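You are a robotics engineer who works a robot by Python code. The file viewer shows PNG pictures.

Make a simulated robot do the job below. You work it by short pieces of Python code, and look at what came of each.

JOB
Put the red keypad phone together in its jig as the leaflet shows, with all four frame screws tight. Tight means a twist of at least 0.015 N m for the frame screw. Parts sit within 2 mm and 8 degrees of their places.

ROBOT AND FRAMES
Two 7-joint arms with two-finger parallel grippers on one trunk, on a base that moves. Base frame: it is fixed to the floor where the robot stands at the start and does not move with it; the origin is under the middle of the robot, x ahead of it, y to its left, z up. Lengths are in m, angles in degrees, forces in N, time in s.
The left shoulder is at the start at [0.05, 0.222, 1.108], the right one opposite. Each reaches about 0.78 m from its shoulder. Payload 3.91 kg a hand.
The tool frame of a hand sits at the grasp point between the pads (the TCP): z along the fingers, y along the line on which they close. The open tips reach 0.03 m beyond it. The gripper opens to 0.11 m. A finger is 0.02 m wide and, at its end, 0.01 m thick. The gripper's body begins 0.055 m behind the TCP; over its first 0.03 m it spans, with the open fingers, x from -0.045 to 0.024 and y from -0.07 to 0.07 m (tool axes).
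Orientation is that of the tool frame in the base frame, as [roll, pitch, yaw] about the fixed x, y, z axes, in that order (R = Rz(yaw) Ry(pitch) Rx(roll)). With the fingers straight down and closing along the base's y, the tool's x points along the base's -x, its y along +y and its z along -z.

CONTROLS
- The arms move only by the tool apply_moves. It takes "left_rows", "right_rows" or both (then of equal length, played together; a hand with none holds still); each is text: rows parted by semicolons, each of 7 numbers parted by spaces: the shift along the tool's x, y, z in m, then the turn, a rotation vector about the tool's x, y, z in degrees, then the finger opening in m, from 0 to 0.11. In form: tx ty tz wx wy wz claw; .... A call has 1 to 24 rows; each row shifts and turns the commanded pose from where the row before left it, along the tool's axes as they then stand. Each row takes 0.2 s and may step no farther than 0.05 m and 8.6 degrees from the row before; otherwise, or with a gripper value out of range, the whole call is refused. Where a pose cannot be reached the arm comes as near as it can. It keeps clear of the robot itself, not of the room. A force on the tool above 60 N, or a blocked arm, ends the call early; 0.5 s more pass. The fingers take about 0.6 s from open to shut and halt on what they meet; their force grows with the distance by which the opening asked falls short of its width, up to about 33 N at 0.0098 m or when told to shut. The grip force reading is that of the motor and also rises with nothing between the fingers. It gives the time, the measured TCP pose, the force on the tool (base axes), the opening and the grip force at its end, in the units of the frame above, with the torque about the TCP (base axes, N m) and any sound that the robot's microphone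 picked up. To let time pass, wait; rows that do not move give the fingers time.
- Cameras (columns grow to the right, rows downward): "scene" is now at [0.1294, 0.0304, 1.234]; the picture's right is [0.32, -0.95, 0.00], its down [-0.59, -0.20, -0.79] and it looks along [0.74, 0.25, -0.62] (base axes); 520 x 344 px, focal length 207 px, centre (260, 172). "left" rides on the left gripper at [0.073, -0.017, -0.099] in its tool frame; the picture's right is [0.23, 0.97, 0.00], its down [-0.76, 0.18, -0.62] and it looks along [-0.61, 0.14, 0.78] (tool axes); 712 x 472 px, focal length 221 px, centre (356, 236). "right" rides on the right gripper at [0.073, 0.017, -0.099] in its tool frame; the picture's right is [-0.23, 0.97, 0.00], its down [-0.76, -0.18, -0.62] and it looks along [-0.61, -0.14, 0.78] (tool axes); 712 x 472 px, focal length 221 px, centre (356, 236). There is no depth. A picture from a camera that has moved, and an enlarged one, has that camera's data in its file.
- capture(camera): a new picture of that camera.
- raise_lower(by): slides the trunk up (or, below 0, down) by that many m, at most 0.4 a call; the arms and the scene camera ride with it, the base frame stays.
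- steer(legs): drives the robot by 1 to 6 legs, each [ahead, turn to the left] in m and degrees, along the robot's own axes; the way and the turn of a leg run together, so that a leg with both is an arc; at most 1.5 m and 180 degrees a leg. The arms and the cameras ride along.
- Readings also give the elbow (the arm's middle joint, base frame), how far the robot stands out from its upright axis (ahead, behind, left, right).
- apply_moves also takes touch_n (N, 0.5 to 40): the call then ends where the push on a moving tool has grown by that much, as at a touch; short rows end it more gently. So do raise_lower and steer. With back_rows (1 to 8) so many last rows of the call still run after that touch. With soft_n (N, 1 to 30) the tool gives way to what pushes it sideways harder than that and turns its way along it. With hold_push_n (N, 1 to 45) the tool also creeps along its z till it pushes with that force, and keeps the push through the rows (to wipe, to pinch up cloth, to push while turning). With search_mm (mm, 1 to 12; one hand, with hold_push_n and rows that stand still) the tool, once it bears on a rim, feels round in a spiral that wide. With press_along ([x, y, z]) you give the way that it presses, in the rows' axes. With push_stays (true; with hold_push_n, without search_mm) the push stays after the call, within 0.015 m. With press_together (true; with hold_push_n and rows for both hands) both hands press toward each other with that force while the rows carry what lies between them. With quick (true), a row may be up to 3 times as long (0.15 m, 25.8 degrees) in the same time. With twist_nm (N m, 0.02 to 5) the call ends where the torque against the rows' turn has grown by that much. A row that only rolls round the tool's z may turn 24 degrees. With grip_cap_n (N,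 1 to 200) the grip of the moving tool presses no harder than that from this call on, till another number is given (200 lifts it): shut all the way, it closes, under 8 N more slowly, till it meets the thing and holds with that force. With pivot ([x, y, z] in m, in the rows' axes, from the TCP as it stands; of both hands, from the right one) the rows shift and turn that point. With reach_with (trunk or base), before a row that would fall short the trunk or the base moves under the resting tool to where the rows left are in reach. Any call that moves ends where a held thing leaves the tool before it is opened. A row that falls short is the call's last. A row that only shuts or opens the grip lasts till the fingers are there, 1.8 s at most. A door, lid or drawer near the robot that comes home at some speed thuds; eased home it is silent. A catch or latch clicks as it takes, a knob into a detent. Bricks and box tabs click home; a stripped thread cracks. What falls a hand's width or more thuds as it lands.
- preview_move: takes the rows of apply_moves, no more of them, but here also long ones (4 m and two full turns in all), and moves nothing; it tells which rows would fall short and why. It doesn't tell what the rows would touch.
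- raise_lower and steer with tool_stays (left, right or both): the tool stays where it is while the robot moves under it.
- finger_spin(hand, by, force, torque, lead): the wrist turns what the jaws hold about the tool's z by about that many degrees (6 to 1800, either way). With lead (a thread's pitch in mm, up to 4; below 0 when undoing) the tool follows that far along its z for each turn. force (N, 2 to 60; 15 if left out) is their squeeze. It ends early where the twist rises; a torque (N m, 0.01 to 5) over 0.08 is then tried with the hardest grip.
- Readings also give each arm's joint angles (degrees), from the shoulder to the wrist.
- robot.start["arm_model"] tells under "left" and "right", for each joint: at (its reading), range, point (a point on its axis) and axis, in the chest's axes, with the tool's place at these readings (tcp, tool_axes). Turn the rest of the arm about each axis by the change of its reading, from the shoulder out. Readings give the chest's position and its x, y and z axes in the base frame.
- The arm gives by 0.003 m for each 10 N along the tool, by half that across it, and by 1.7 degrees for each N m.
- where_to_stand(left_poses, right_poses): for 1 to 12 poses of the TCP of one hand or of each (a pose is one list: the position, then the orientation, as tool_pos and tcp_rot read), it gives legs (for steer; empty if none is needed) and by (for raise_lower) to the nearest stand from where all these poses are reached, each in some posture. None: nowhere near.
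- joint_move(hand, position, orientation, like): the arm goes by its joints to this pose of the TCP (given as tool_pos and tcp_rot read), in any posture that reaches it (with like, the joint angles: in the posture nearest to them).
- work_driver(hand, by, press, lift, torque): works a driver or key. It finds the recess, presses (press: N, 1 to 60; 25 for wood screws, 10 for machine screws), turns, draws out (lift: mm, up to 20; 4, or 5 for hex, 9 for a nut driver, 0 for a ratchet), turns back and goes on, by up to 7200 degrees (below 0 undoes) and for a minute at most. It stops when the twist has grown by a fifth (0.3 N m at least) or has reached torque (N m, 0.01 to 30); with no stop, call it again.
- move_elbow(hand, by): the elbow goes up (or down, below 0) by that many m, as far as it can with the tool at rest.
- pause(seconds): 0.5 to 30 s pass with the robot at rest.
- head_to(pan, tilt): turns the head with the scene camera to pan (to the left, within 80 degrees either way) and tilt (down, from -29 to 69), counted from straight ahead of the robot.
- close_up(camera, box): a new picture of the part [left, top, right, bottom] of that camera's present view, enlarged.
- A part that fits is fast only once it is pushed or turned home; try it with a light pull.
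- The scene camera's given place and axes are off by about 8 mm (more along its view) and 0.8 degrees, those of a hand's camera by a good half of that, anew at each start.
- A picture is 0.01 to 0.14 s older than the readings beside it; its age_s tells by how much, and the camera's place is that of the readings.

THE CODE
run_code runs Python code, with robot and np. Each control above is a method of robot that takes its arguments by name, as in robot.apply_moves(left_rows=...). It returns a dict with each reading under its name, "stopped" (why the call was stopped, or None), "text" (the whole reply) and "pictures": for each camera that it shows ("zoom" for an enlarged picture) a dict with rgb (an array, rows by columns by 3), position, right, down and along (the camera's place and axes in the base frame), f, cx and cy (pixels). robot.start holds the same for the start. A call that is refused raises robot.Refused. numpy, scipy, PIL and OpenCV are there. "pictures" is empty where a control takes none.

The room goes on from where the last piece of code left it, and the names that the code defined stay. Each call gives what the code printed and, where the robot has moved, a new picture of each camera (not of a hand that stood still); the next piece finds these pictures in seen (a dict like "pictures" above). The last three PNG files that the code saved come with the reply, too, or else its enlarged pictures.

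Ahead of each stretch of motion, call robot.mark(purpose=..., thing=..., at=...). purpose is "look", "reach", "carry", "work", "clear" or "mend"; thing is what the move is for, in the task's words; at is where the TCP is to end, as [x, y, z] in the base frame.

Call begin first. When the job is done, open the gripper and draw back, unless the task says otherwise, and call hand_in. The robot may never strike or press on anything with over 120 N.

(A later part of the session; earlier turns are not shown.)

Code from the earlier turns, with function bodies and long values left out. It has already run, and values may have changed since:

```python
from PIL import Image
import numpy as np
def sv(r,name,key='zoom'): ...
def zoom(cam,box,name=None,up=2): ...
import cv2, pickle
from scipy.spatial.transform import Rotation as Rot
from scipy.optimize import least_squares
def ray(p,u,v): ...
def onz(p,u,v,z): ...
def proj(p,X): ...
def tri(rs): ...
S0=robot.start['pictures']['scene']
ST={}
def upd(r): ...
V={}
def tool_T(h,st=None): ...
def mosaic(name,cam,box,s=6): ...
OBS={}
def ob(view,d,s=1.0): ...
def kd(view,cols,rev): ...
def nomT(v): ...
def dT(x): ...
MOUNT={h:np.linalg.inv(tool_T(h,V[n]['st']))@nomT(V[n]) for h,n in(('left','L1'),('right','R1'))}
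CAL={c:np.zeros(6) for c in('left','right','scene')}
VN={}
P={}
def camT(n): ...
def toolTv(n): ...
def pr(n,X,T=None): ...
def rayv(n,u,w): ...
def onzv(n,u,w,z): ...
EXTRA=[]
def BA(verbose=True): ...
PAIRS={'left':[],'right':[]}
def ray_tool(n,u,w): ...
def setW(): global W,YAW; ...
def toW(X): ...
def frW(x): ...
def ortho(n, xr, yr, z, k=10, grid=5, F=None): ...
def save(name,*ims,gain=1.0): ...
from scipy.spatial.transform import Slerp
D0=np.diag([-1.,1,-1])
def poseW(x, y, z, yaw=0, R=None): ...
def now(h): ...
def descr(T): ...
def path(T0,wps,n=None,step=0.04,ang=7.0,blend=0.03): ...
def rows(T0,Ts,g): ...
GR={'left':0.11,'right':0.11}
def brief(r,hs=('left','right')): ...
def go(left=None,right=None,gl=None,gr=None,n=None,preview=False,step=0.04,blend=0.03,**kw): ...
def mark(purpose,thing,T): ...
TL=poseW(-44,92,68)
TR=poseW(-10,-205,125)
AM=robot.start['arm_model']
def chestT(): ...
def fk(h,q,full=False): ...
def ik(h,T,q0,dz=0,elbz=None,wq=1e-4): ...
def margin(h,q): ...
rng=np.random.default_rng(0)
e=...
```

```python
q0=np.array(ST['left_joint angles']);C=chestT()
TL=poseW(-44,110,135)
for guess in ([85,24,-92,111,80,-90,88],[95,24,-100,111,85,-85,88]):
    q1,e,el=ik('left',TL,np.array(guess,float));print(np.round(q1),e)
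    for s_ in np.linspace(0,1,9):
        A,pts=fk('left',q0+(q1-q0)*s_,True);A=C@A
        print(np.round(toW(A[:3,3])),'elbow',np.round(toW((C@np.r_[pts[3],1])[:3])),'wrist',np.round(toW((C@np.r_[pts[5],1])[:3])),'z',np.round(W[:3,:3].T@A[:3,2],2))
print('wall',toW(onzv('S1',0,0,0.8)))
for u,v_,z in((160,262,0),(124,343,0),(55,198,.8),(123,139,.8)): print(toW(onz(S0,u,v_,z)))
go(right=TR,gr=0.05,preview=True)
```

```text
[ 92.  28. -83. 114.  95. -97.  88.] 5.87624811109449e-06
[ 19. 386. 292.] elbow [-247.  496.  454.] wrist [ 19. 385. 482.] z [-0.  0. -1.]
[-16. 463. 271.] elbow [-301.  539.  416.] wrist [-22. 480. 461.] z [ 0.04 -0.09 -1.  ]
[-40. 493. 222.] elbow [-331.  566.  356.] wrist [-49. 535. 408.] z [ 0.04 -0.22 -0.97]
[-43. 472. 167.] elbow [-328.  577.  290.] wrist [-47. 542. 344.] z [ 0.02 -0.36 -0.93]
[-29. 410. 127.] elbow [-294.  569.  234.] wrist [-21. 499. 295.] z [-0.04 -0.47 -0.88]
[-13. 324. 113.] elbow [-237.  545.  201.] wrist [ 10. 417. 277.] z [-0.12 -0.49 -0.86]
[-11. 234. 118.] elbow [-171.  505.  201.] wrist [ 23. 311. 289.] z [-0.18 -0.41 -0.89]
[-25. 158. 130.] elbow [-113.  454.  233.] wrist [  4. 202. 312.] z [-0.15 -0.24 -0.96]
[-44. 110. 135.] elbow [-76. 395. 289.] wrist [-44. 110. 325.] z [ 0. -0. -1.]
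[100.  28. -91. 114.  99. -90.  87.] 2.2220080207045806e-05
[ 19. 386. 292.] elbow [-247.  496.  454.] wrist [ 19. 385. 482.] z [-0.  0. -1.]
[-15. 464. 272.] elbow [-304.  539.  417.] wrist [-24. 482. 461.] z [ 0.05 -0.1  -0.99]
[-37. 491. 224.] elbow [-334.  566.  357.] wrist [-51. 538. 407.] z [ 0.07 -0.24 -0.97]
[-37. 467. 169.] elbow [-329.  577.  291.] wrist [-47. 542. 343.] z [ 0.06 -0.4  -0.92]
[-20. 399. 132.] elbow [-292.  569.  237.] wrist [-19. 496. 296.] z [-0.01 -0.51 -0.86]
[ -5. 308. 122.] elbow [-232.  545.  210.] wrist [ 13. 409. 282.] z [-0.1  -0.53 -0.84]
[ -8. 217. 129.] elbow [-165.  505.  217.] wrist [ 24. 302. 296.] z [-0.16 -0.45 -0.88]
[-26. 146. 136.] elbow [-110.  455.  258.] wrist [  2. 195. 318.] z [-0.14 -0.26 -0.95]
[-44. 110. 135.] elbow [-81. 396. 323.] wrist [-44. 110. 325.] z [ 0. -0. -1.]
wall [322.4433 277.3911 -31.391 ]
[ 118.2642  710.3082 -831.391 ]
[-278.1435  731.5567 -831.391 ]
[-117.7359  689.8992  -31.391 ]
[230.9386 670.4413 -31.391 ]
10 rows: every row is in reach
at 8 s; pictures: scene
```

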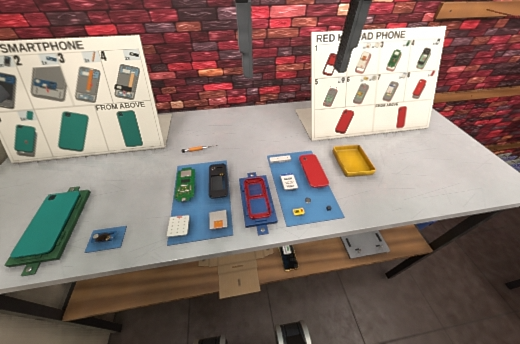

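```python
def jm(h,T,like=None):
    kw={} if like is None else dict(like=[float(x) for x in like])
    r=upd(robot.joint_move(hand=h,position=[float(x) for x in T[:3,3]],orientation=[float(x) for x in Rot.from_matrix(T[:3,:3]).as_euler('xyz',degrees=True)],**kw));brief(r,[h])
    PAIRS[h].append(np.linalg.inv(tool_T(h))@now(h)@MOUNT[h]);return r
def autobox(cam,pts,pad=12):
    p=robot.capture(camera=cam)['pictures'][cam];Wd,H=(520,344) if cam=='scene' else (712,472)
    uv=proj(p,frW(np.array(pts,float)))
    return [int(max(0,uv[:,0].min()-pad)),int(max(0,uv[:,1].min()-pad)),int(min(Wd,uv[:,0].max()+pad)),int(min(H,uv[:,1].max()+pad))]
mark('clear','the space over the jig',TR)
r=go(right=TR,gr=0.05)
mark('reach','display',TL)
r=jm('left',TL,[92,28,-83,114,95,-97,88])
v=mosaic('L2','left',[60,0,560,300]);v=mosaic('R2','right',[250,0,712,300])
```

```text
t 10.3 stopped: None
right [  -9.29 -204.29  125.32] [ 0.12 -0.03 -0.32] F [-0.7, 0.6, 0.9] Tq [0.01, 0.0, 0.01] w 0.0503 gf 0.1 q [98.4, 60.3, -92.6, 113.1, -84.3, 92.7, -128.2]
  > right joints allow a turn about the tool's z of: [300.0, -40.0]
t 14.7 stopped: None
left [-43.45 109.26 133.83] [-0.03  0.29  0.21] F [0.3, -0.3, -0.5] Tq [-0.03, 0.0, -0.01] w 0.1099 gf 0.1 q [89.5, 27.8, -81.2, 113.5, 93.3, -97.9, 87.4]
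at 15 s; pictures: scene, right, left
```

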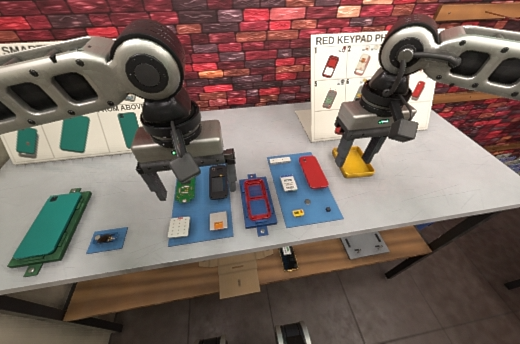

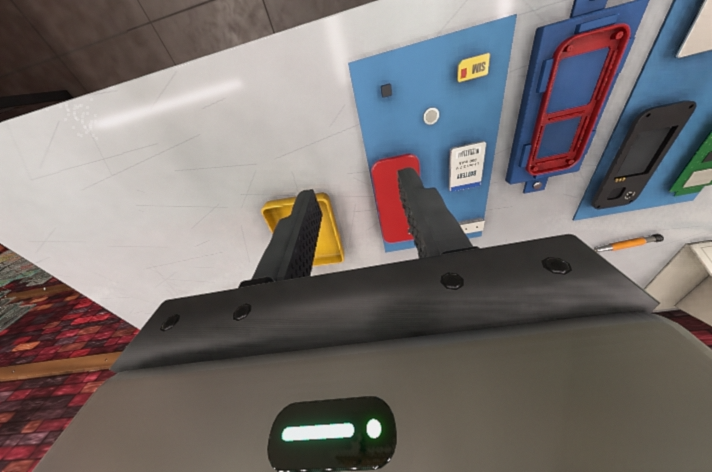

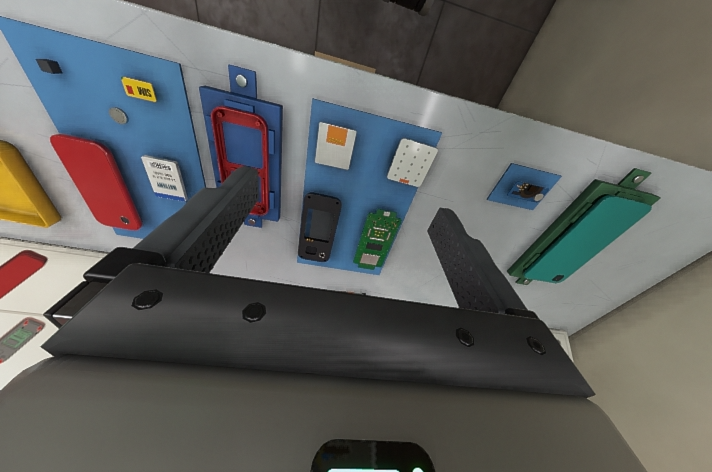

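```python
def patch(n,X,half,k=8,R=None):
    R=W[:3,:3] if R is None else R
    s=(np.arange(-int(half*k),int(half*k)+1))/k*1e-3
    G=X+s[:,None,None]*R[:,0]+s[None,:,None]*R[:,1]
    uv=(pr(n,G)-0.5).astype(np.float32);H,Wd=V[n]['rgb'].shape[:2]
    c=uv[len(s)//2,len(s)//2];ok=5<c[0]<Wd-5 and 5<c[1]<H-5
    return cv2.remap(V[n]['rgb'],uv[...,0],uv[...,1],cv2.INTER_LINEAR).astype(np.float32),ok
def peak(m):
    i,j=np.unravel_index(np.argmax(m),m.shape);sc=m[i,j]
    if not(0<i<m.shape[0]-1 and 0<j<m.shape[1]-1): return None,0
    di=0.5*(m[i-1,j]-m[i+1,j])/(m[i-1,j]-2*sc+m[i+1,j]-1e-9);dj=0.5*(m[i,j-1]-m[i,j+1])/(m[i,j-1]-2*sc+m[i,j+1]-1e-9)
    return np.array([i+di-(m.shape[0]-1)/2,j+dj-(m.shape[1]-1)/2]),sc
REF={};HALF={}
def match(n,names,search=2,thr=0.7,sig=1.0,k=12,show=False,ref=None):
    out=[]
    for nm in names:
        rf=ref or REF.get(nm,'R1')
        if (rf,nm) not in OBS or rf==n: continue
        X=P[nm];Xr=onzv(rf,*OBS[(rf,nm)][:2],X[2]);half=HALF.get(nm,2.0)
        a,ok=patch(rf,Xr,half,k);b,ok2=patch(n,X,half+search,k)
        OBS.pop((n,nm),None)
        if not(ok and ok2): continue
        d,sc=peak(cv2.matchTemplate(cv2.GaussianBlur(b,(0,0),1.5),cv2.GaussianBlur(a,(0,0),1.5),cv2.TM_CCOEFF_NORMED))
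        if sc>thr:
            Xn=X+(W[:3,0]*d[0]+W[:3,1]*d[1])/k*1e-3;OBS[(n,nm)]=(*pr(n,Xn),sig);out.append((nm,round(float(sc),2),np.round(d/k,1).tolist()))
    if show: print(n,out)
    return out
for k_ in P:
    if k_[0]=='m': HALF[k_]=4
    if k_[0]=='b' and k_[1]!='t': HALF[k_]=1.6
HALF['simr']=5;HALF['coin']=8.5
mats=[k_ for k_ in P if k_[0]=='m']
for n in('L2','R2'): o=match(n,mats+['simr','coin'],search=12,thr=0.75,k=5,show=True)
```

```text
L2 [('mLNL', 0.93, [-0.3, -6.4]), ('mLNR', 0.94, [-0.3, -4.7]), ('mLFR', 0.95, [-3.0, -4.5]), ('mLFL', 0.97, [-3.6, -6.7]), ('mRNL', 0.9, [-0.0, -3.4]), ('mRFR', 0.97, [-2.5, -2.2]), ('simr', 0.96, [-0.0, -3.4]), ('coin', 0.86, [-0.4, -2.9])]
R2 [('mLFR', 0.92, [-4.2, -6.6]), ('mLFL', 0.97, [-3.9, -7.2]), ('mRNL', 0.95, [0.1, -4.4]), ('mRNR', 0.98, [0.0, -2.0]), ('mRFL', 0.75, [-3.3, -8.0]), ('mRFR', 0.95, [-3.7, -1.7]), ('simr', 0.93, [-0.6, -4.1]), ('coin', 0.91, [-0.9, -3.1])]
at 15 s; pictures: none, as the robot has not moved
```

```python
OBS.pop(('R2','mRFL'),None);OBS.pop(('S1','fFR'),None);OBS.pop(('S1','fFL'),None)
s=BA(False);setW()
for it in range(2):
    for n in('L2','R2'): o=match(n,[k_ for k_ in P if k_ not in('tip',)],search=1.5,thr=0.8)
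    s=BA(it==1);setW()
for k in P: 
    if k[0]!='k' or k in('k00','k02','k40','k42','k21'): print(k,np.round(toW(P[k]),1),end='; ')
print(W[:3,3],YAW)
save('a.png',*[ortho(n,(-65,65),(-30,30),-3,9) for n in('R1','L2','R2')],gain=1.3)
def crop(n,box,s=1,gain=1.5):
    # box in the plain picture's pixels
    b=V[n]['box'];im=V[n]['rgb'][(box[1]-b[1])*6:(box[3]-b[1])*6,(box[0]-b[0])*6:(box[2]-b[0])*6]
    im=cv2.resize(im,None,fx=s,fy=s,interpolation=cv2.INTER_CUBIC);return (255*(im/255.)**(1/gain)).astype(np.uint8)
save('b.png',crop('R2',[285,180,330,240],3,2),crop('R2',[385,160,430,220],3,2))
save('c.png',crop('R1',[440,148,485,208],3,2),crop('R1',[255,190,290,215],3,2))
```

```text
left [ 5.1976 -3.1989  1.4635] [-0.1591  0.2667  0.0198]
right [-2.1118  2.6354  1.9551] [ 0.0538  0.4431 -0.04  ]
scene [  3.0654  -8.1895 -13.6082] [-0.0909  0.2385 -0.1705]
L1 34 rms 0.78 noise [-0.17 -0.21 -0.07] [-0.01  0.02 -0.02] [('btFL', 2.7)]
L2 37 rms 0.66 noise [0.23 0.32 0.15] [-0.   -0.03  0.02] [('mLFR', 2.1)]
R1 47 rms 0.45 noise [-0.05  0.25  0.22] [-0.06  0.02 -0.04] []
R2 21 rms 0.64 noise [-0.02 -0.33 -0.22] [ 0.04 -0.02  0.02] []
S1 46 rms 0.91 noise [ 0.08 -0.19 -0.25] [-0.01  0.01 -0.01] []
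k40 [-62.  193.4  -3.4]; k00 [-29.1 192.   -3.5]; k21 [-46.2 180.2  -3.3]; k42 [-63.2 168.5  -3.3]; k02 [-30.2 166.8  -3.4]; bNL [-51.1  17.4   0. ]; bNR [-51.3 -17.4   0.1]; bFL [51.3 17.5 -0.1]; bFR [ 51.1 -17.5   0. ]; fNL [ 19.7 108.7  -2.1]; fNR [19.1 73.9 -2. ]; fFR [121.8  72.6  -2.1]; s0 [124.2 -67.6  -6.5]; s1 [124.2 -81.5  -6.4]; s2 [124.3 -95.6  -6.5]; s3 [ 124.3 -109.4   -6.3]; mLNL [-81.6 204.  -17. ]; mLNR [-82.   65.  -17.1]; mLFR [151.7  64.6 -17.3]; mLFL [151.6 204.2 -16.9]; mRNL [-81.5 -54.5 -17.2]; mRNR [ -81.8 -193.7  -17. ]; mRFL [151.8 -55.4 -17.1]; mRFR [ 151.3 -193.9  -17. ]; dtNL [-64.7 104.4  -4.9]; dtNR [-64.9  84.7  -4.9]; dtFL [-48.1 104.3  -4.1]; dtFR [-48.3  84.6  -4.3]; shNL [ 98.4 187.   -4.9]; shNR [ 98.7 161.   -5.3]; shFR [117.6 161.1  -4.8]; shFL [117.5 187.1  -4.9]; simr [-52.7 -97.6  -5.9]; coin [ -23.4 -123.5  -12.8]; btFL [ 59.4 -74.2  -1.8]; btFR [  59.  -105.8   -1.8]; tip [219.9  88.9 -15.1]; fFL [118.6 106.8   5.7]; [0.6816 0.1206 0.8238] 19.424690573427235
at 15 s; pictures: a.png, b.png, c.png
```

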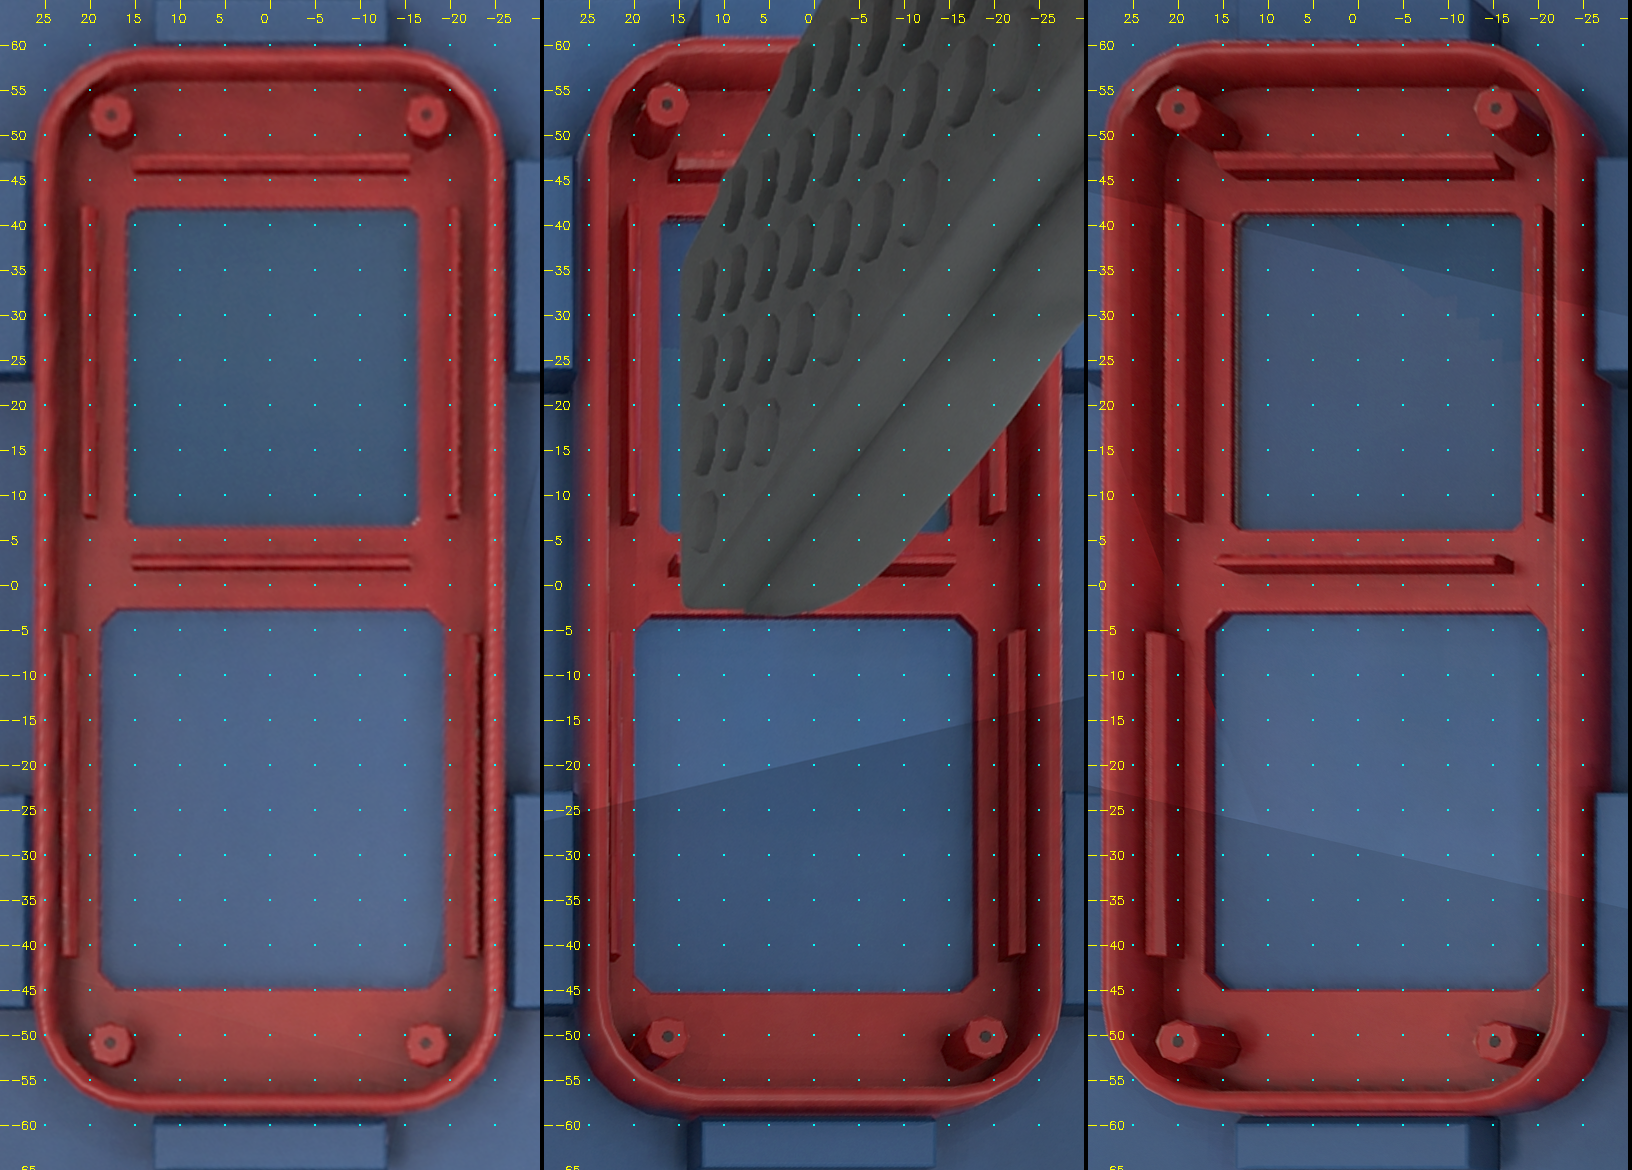

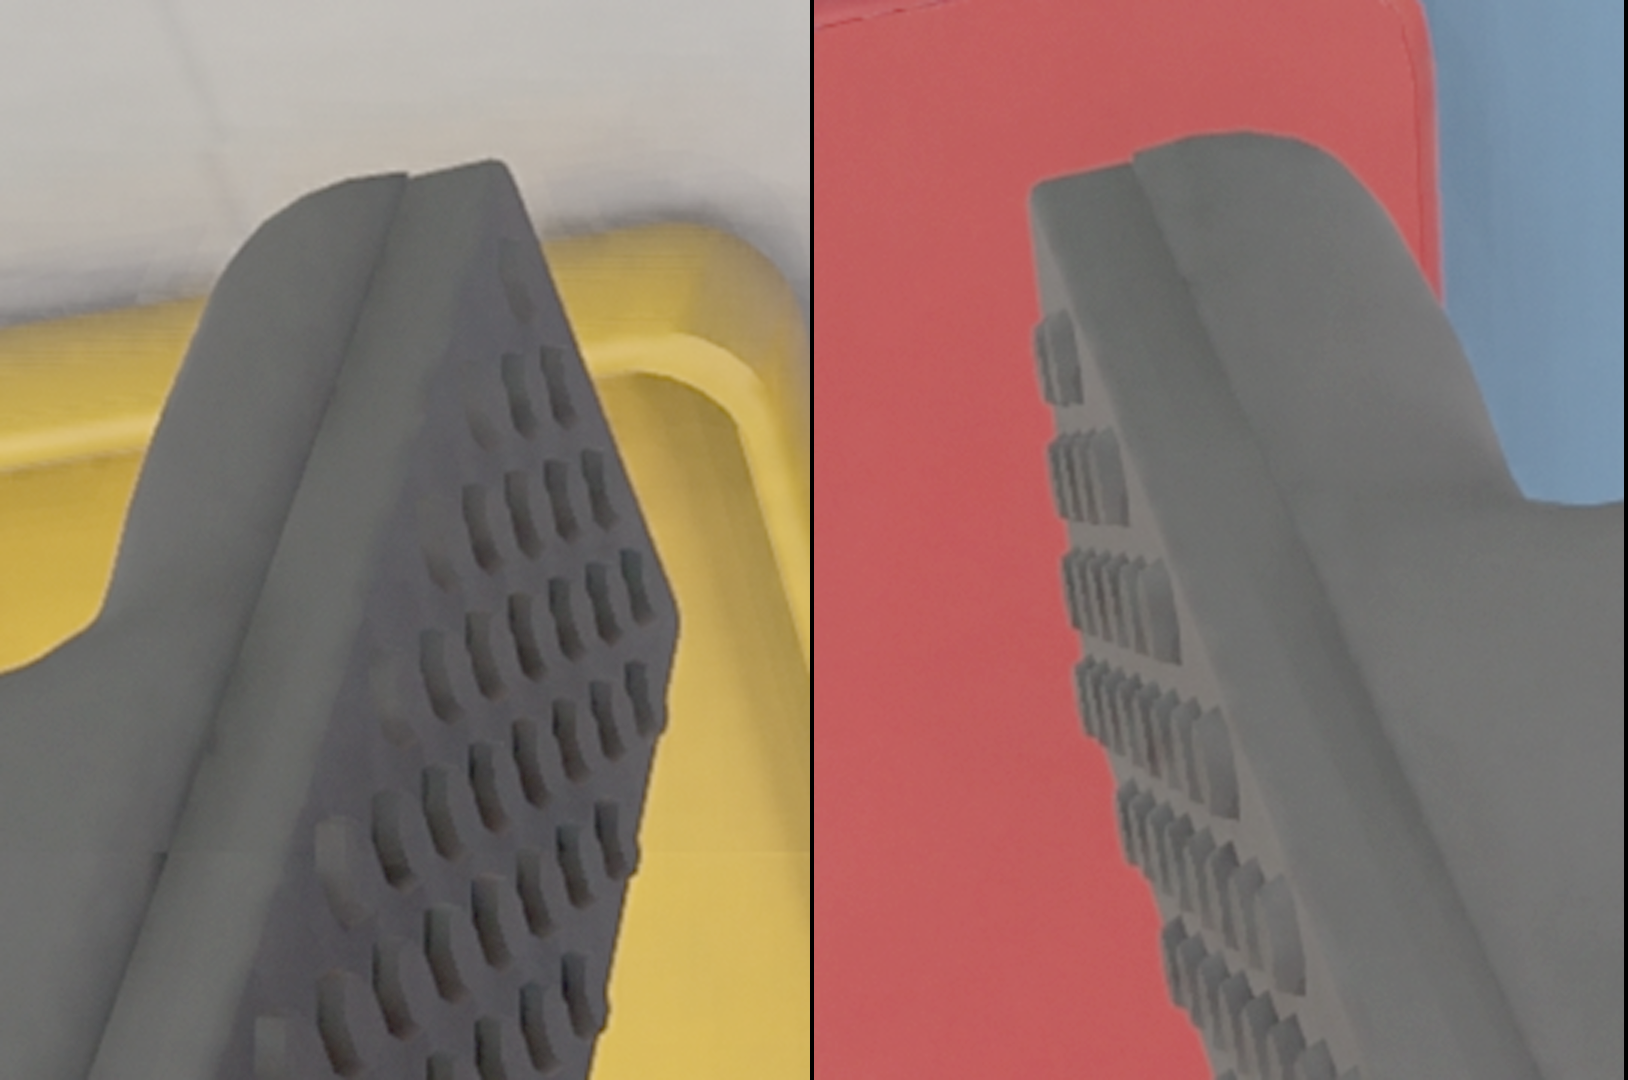

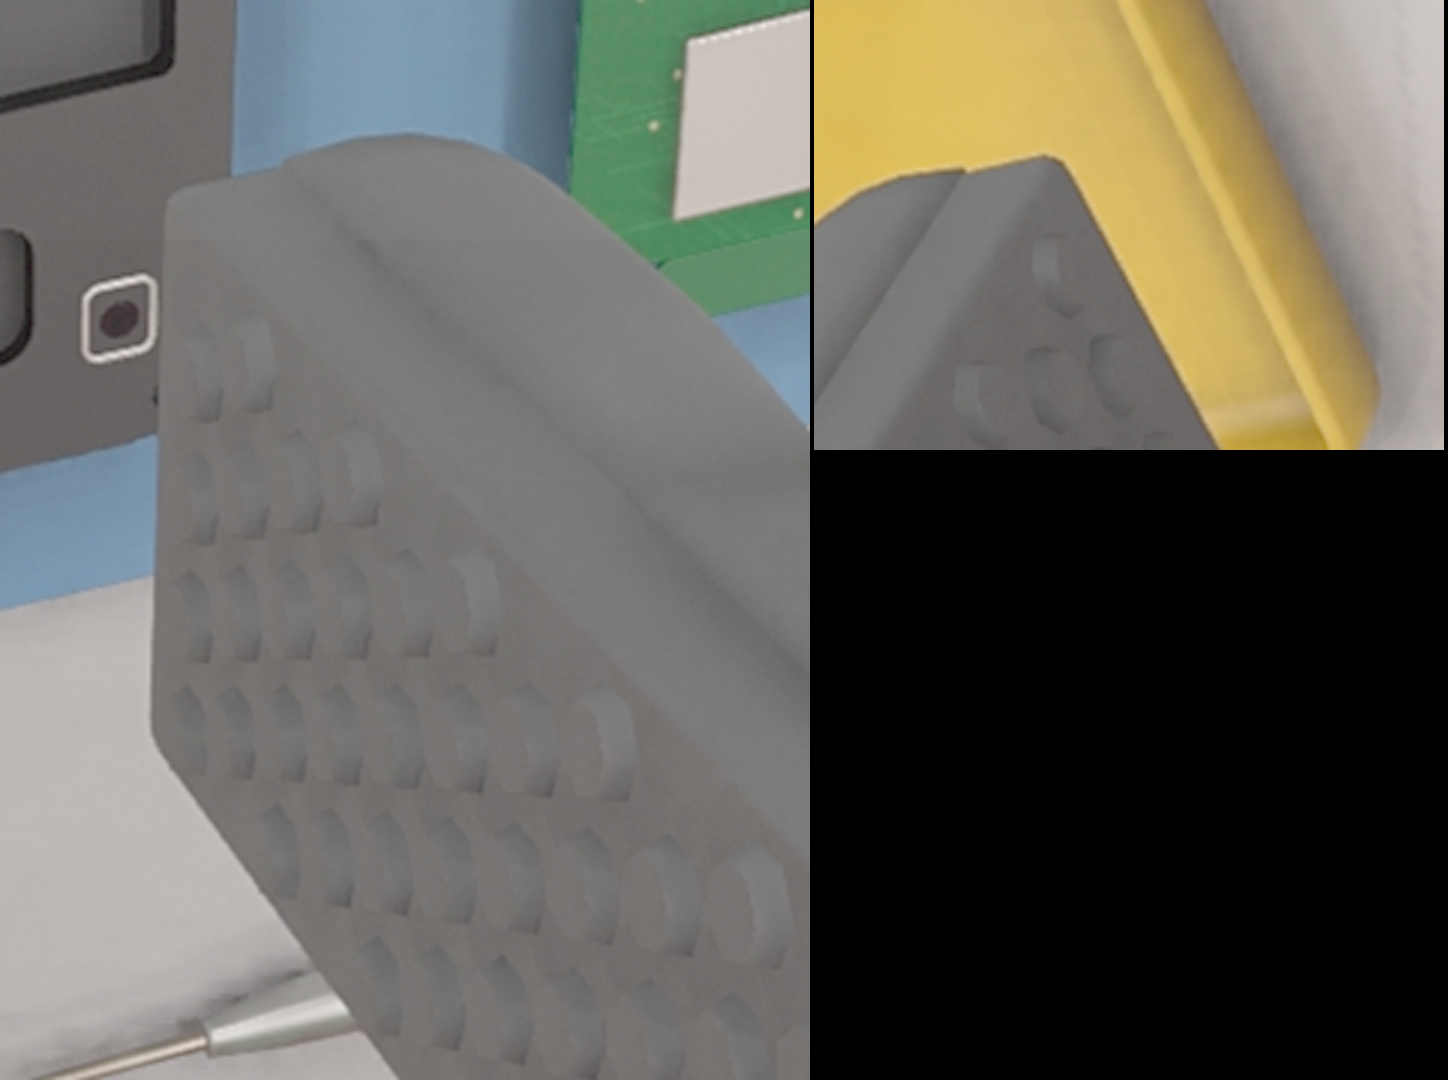

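```python
def centroid(n,X,r=1.5,k=20,it=3):
    X=X.copy()
    for _ in range(it):
        a,ok=patch(n,X,r,k);m=a.shape[0]//2
        if not ok: return None,0
        a=cv2.GaussianBlur(a,(0,0),1.0)
        ii,jj=np.mgrid[-m:m+1,-m:m+1];rr=np.hypot(ii,jj)/k
        bg=np.median(a[(rr>0.85*r)&(rr<=r)],0);d=np.linalg.norm(a-bg,axis=2)*(rr<=r)
        top=np.percentile(d[rr<0.6*r],85);w=np.clip((d/max(top,1e-6)-0.35)/0.3,0,1)
        if w.sum()==0:return None,0
        X=X+(W[:3,0]*(w*ii).sum()+W[:3,1]*(w*jj).sum())/w.sum()/k*1e-3
    return X,np.sqrt(w.sum()/np.pi)/k
def dots(n,names,r,rad,sig=0.5,show=False):
    o=[]
    for nm in names:
        X,ra=centroid(n,P[nm],r)
        if X is not None and rad[0]<ra<rad[1] and np.linalg.norm(X-P[nm])<r*0.6e-3:
            OBS[(n,nm)]=(*pr(n,X),sig);o.append((nm,round(float(ra),2),np.round(toW(X)-toW(P[nm]),2)[:2].tolist()))
    if show: print(n,o)
BOSS=['bFL','bFR','bNL','bNR'];KD=['k%d%d'%(i,j) for i in range(5) for j in range(3)]
for n in('R1','L1','L2','R2'):
    dots(n,BOSS,1.5,(0.4,0.9),show=True);dots(n,KD,2.4,(1.0,1.6))
FOBS=[('right',.0503,-1,1,313.06,188.72),('right',.0503,-1,-1,322.9,214.0),('right',.0503,1,1,396.94,170.2),
('right',.11,1,1,449.33,158.56),('right',.11,1,-1,448.33,189.2),('right',.11,-1,1,268.56,198.5),
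('left',.11,-1,1,258.25,168.9),('left',.11,-1,-1,259.6,199.6),('left',.11,1,1,440.05,207.1),('left',.11,1,-1,427.05,231.1)]
F0=V['R1']['f']/6;print(F0,V['L1']['f']/6)
FG=np.array([.0098,.03,.0006])
def fres_(g):
    out=[]
    for h,w,sy,sx,u,v_ in FOBS:
        T=MOUNT[h]@dT(CAL[h]);Y=(np.array([sx*g[0],sy*(w/2+g[2]),g[1]])-T[:3,3])@T[:3,:3]
        out+=[(356+F0*Y[0]/Y[2]-u)*6/1.5,(236+F0*Y[1]/Y[2]-v_)*6/1.5]
    return np.r_[out,(g-[.0098,.03,.0006])/[.0004,.0003,.0005]]
def fres():
    global FG
    g0=np.array([.0098,.03,.0006]);r0=fres_(g0);J=np.stack([(fres_(g0+np.eye(3)[i]*1e-5)-r0)/1e-5 for i in range(3)],1)
    FG=g0-np.linalg.lstsq(J,r0,rcond=None)[0];return fres_(FG)
EXTRA[:]=[fres]
for k_ in [k for k in OBS if k[1]=='fFL']: OBS.pop(k_)
P.pop('fFL')
s=BA();setW();print(FG,np.round(fres()*1.5,1),W[:3,3],YAW)
for k in BOSS+['s0','s3','k21','mLNL','mRFR']: print(k,np.round(toW(P[k]),2))
for h in PAIRS: print(h,np.round([m[:3,3]*1e3 for m in PAIRS[h]],1))
```

```text
R1 [('bFL', 0.66, [-0.08, -0.16]), ('bFR', 0.65, [0.18, -0.04]), ('bNL', 0.64, [-0.05, 0.03]), ('bNR', 0.64, [0.13, -0.04])]
L1 [('bFL', 0.64, [0.05, -0.31]), ('bFR', 0.65, [0.27, -0.17])]
L2 [('bFL', 0.61, [-0.01, -0.16]), ('bNL', 0.64, [0.06, -0.11]), ('bNR', 0.64, [0.25, -0.19])]
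R2 [('bFL', 0.62, [-0.05, -0.1]), ('bFR', 0.62, [0.15, -0.09]), ('bNL', 0.64, [-0.03, -0.03]), ('bNR', 0.64, [0.16, -0.09])]
221.4 221.4
left [ 3.3166 -1.7047  8.3785] [-0.2232  0.146   0.1303]
right [-2.0084  4.9368  8.1331] [0.0537 0.3298 0.1088]
scene [ 2.4368 -9.4428 -7.281 ] [-0.0546  0.3572 -0.0724]
L1 34 rms 0.76 noise [-0.44 -0.19 -0.24] [-0.   -0.02 -0.05] [('btFL', 2.9)]
L2 37 rms 0.66 noise [ 0.29  0.2  -0.24] [ 0.01 -0.    0.03] [('mLFR', 2.2)]
R1 47 rms 0.45 noise [-0.13  0.53  0.46] [-0.05  0.02 -0.06] []
R2 21 rms 0.62 noise [ 0.29 -0.49  0.12] [ 0.06  0.   -0.01] []
S1 46 rms 0.93 noise [ 0.07 -0.21 -0.17] [-0.    0.02 -0.  ] []
[0.0098 0.03   0.0008] [-0.6 -1.3  0.2  3.  -0.3 -0.3  0.2  0.7  0.2  1.   0.2 -1.7  0.   1.7  0.3 -3.2 -0.2  0.7  0.  -0.5  0.  -0.2  0.7] [0.6876 0.1212 0.8196] 19.234976864716902
bFL [51.29 17.44 -0.08]
bFR [ 51.29 -17.44  -0.01]
bNL [-51.29  17.43   0.03]
bNR [-51.29 -17.43   0.07]
s0 [124.35 -67.54  -6.58]
s3 [ 124.52 -109.45   -6.4 ]
k21 [-46.41 180.48  -3.5 ]
mLNL [-81.92 204.3  -17.1 ]
mRFR [ 151.6  -194.16  -16.99]
left [[ 72.9 -17.2 -99.8]
 [ 73.6 -18.9 -97.2]
 [ 73.9 -19.  -97.9]]
right [[ 74.5  18.2 -98.9]
 [ 73.6  18.5 -98.8]
 [ 71.8  17.5 -99.9]]
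at 15 s; pictures: none, as the robot has not moved
```

```python
print(np.round([toW(P[k]) for k in('dtNL','dtNR','dtFL','dtFR')],2))
save('a.png',*[ortho(n,(-72,-18),(68,120),-4.6,10) for n in('R1','L2','S1')],gain=1.0)
save('b.png',*[ortho(n,(-5,55),(-27,27),-2.8,14) for n in('R1','R2')],gain=1.4)
save('c.png',*[ortho(n,(-75,-15),(152,208),-3.5,9) for n in('R1','L2','L1')],gain=1.0)
```

```text
[[-64.9  104.65  -5.18]
 [-65.04  84.84  -5.17]
 [-48.28 104.51  -4.28]
 [-48.43  84.8   -4.45]]
at 15 s; pictures: a.png, b.png, c.png
```

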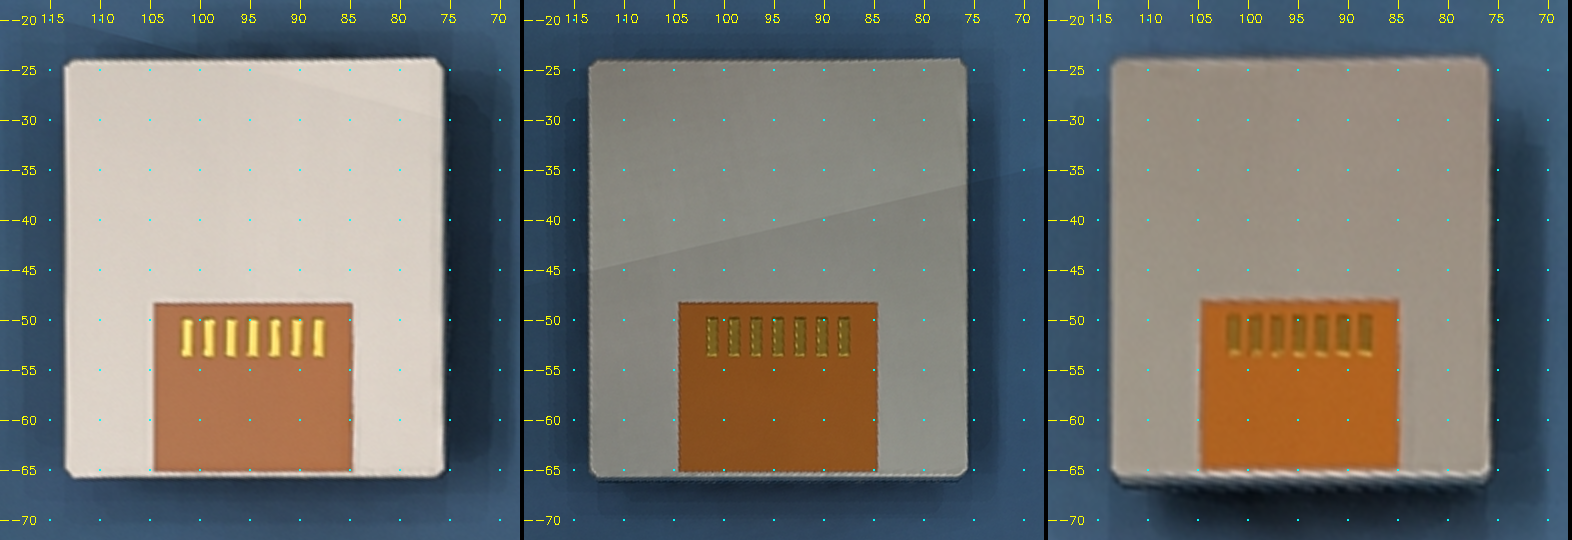

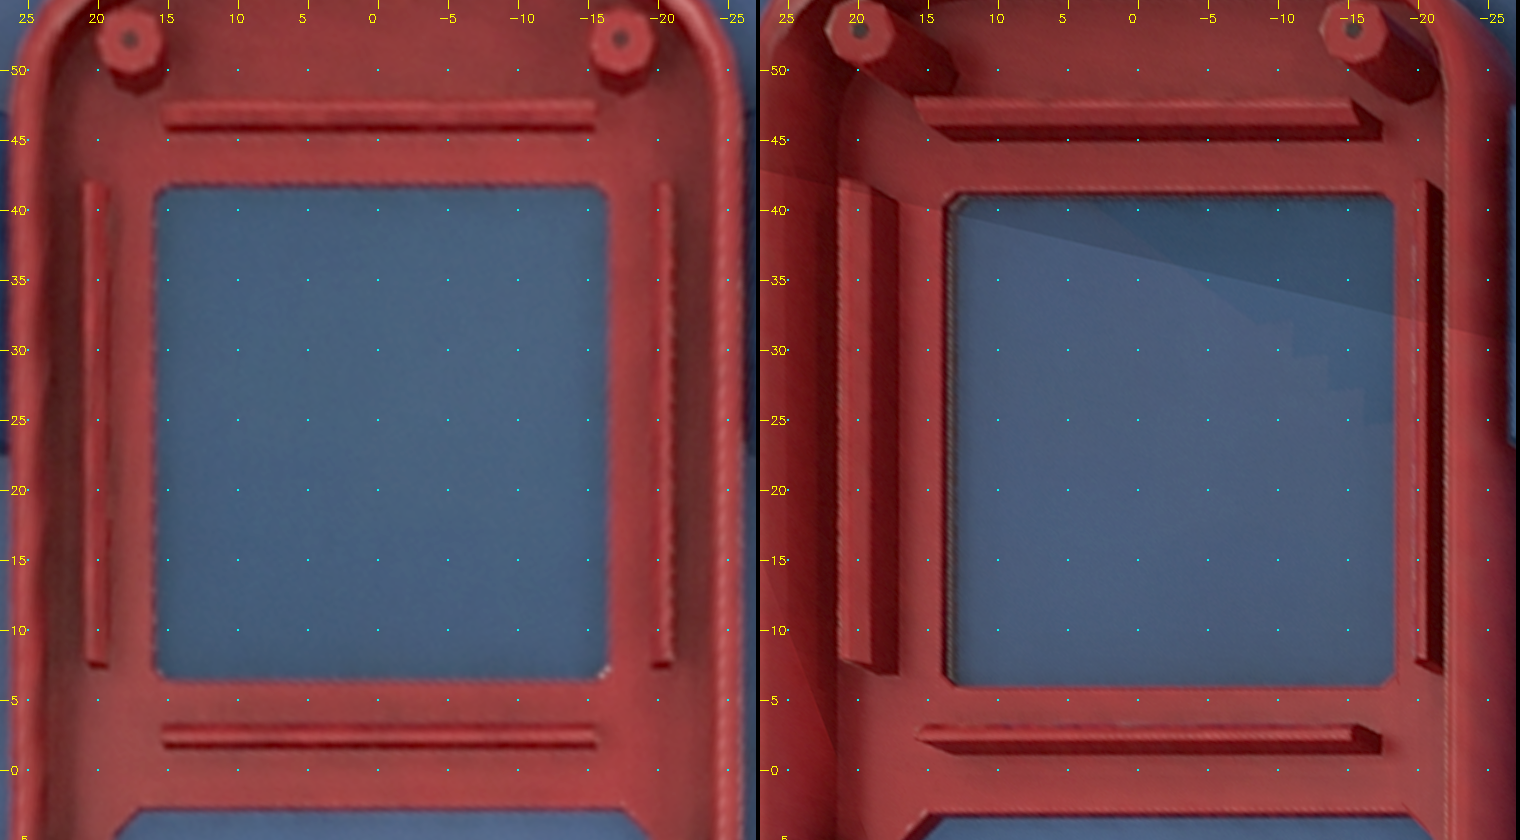

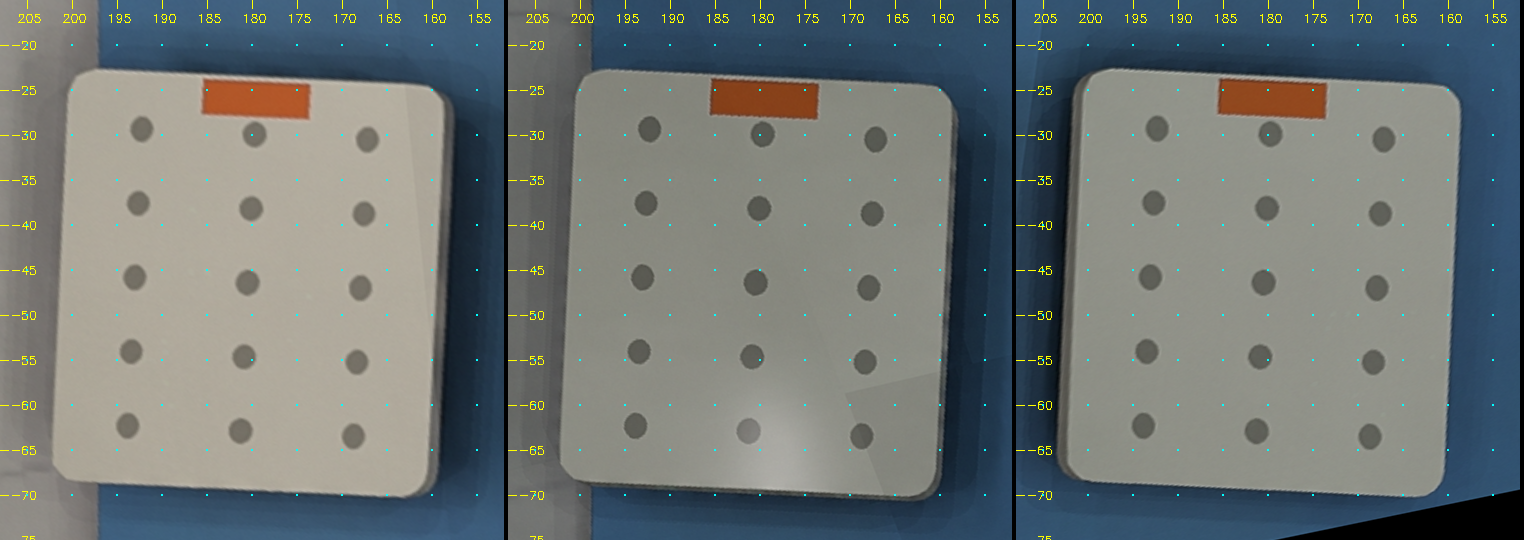

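```python
def poseW(x,y,z,yaw=0,R=None):
    T=np.eye(4);T[:3,:3]=W[:3,:3]@(Rot.from_euler('z',yaw,degrees=True).as_matrix()@D0 if R is None else R);T[:3,3]=frW([x,y,z]);return T
T=poseW(-44.8,94.6,38,0.2)
mark('reach','display',poseW(-44.8,94.6,23.3))
r=go(left=T,gl=0.052)
v=mosaic('L3','left',[120,90,560,300])
```

```text
t 16.0 stopped: None
left [-45.02  96.36  38.3 ] [-0.14 -0.25 -0.04] F [-0.6, -0.3, -0.8] Tq [-0.01, 0.03, 0.0] w 0.0524 gf 0.0 q [78.3, 24.8, -90.1, 109.8, 78.1, -88.8, 86.5]
  > left joints allow a turn about the tool's z of: [260.0, -90.0]
at 16 s; pictures: scene, left
```

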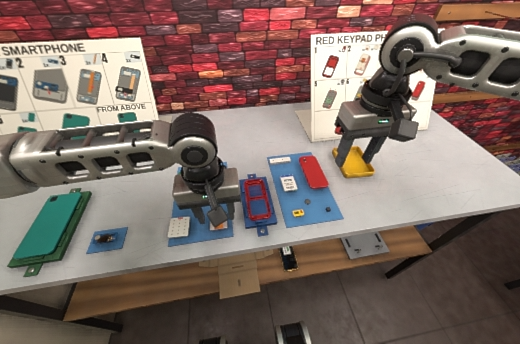

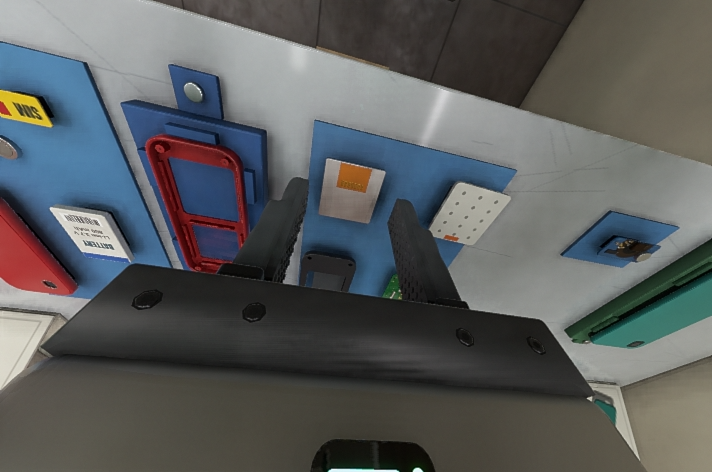

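```python
def pnp(n,sp=.0007,sr=.1):
    ks=[k for(nn,k) in OBS if nn==n and k in P];q=np.array([OBS[(n,k)] for k in ks]);X=np.array([P[k] for k in ks])
    def f(x):
        VN[n]=x;return np.r_[((pr(n,X)-q[:,:2])/q[:,2:3]).ravel(),x/np.array([sp]*3+[np.radians(sr)]*3)]
    s=least_squares(f,np.zeros(6),x_scale=1e-3,loss='soft_l1',f_scale=2);VN[n]=s.x
    e=np.linalg.norm(pr(n,X)-q[:,:2],axis=1)
    print(n,len(ks),'pts rms %.2f'%np.sqrt((e**2).mean()),'corr',np.round(s.x[:3]*1e3,2),np.round(np.degrees(s.x[3:]),2),'tool',*descr(toolTv(n)) if V[n]['cam']!='scene' else '')
def overlay_fingers(n,w,box,s=3):
    im=crop(n,box,s,1.8).copy();b=V[n]['box'];T=toolTv(n)
    for sy in(-1,1):
        pts=np.array([[FG[0],sy*(w/2+FG[2]),.015],[FG[0],sy*(w/2+FG[2]),FG[1]],[-FG[0],sy*(w/2+FG[2]),FG[1]],[-FG[0],sy*(w/2+FG[2]),.015]])@T[:3,:3].T+T[:3,3]
        uv=(pr(n,pts)-np.array([box[0]-b[0],box[1]-b[1]])*6)*s
        cv2.polylines(im,[np.round(uv).astype(np.int32)],False,(255,0,0),1)
    return im
o=match('L3',[k for k in P if k!='tip'],search=3,thr=0.8,show=False);pnp('L3')
o=match('L3',[k for k in P if k!='tip'],search=1,thr=0.8);dots('L3',BOSS,1.5,(0.4,0.9),show=True);dots('L3',KD,2.4,(1.0,1.6));pnp('L3')
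s=BA();setW();print(descr(toolTv('L3')),descr(tool_T('left')))
save('a.png',overlay_fingers('L3',.0524,[285,170,320,225]),overlay_fingers('L3',.0524,[380,190,420,240]))
save('b.png',ortho('L3',(-72,-18),(68,120),-4.6,14),ortho('L3',(-62,60),(-30,30),-2.8,8),gain=1.3)
```

```text
L3 26 pts rms 0.84 corr [ 1.05 -0.8  -0.05] [-0.01 -0.03 -0.04] tool [-46.07  95.56  38.35] [-0.13 -0.28  0.  ]
L3 [('bFR', 0.63, [0.14, -0.02]), ('bNL', 0.64, [0.02, 0.04]), ('bNR', 0.65, [0.05, -0.01])]
L3 26 pts rms 0.88 corr [ 1.07 -0.83 -0.06] [-0.02 -0.02 -0.04] tool [-46.09  95.53  38.36] [-0.12 -0.27  0.  ]
left [ 3.2834 -1.8172  8.3048] [-0.2691  0.1554  0.1355]
right [-1.9827  4.8785  8.0843] [0.027  0.3192 0.1204]
scene [ 2.1539 -9.3506 -7.1932] [-0.0266  0.3662 -0.053 ]
L1 34 rms 0.77 noise [-0.57 -0.1  -0.28] [-0.   -0.03 -0.04] [('btFL', 2.9)]
L2 37 rms 0.66 noise [ 0.02  0.4  -0.19] [0.02 0.01 0.05] [('mLFR', 2.2)]
L3 26 rms 0.33 noise [ 0.74 -0.59 -0.01] [-0.01 -0.   -0.02] []
R1 47 rms 0.52 noise [-0.23  0.72  0.45] [-0.05  0.02 -0.06] []
R2 21 rms 0.62 noise [ 0.14 -0.33  0.12] [ 0.06  0.   -0.01] []
S1 46 rms 0.96 noise [ 0.06 -0.21 -0.17] [-0.    0.02 -0.  ] [('mLNL', 2.2), ('dtNR', 2.0)]
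(array([-46.07,  95.56,  38.32]), array([-0.13, -0.25,  0.  ])) (array([-45.14,  95.08,  38.94]), array([-0.1 , -0.2 , -0.11]))
at 16 s; pictures: a.png, b.png
```

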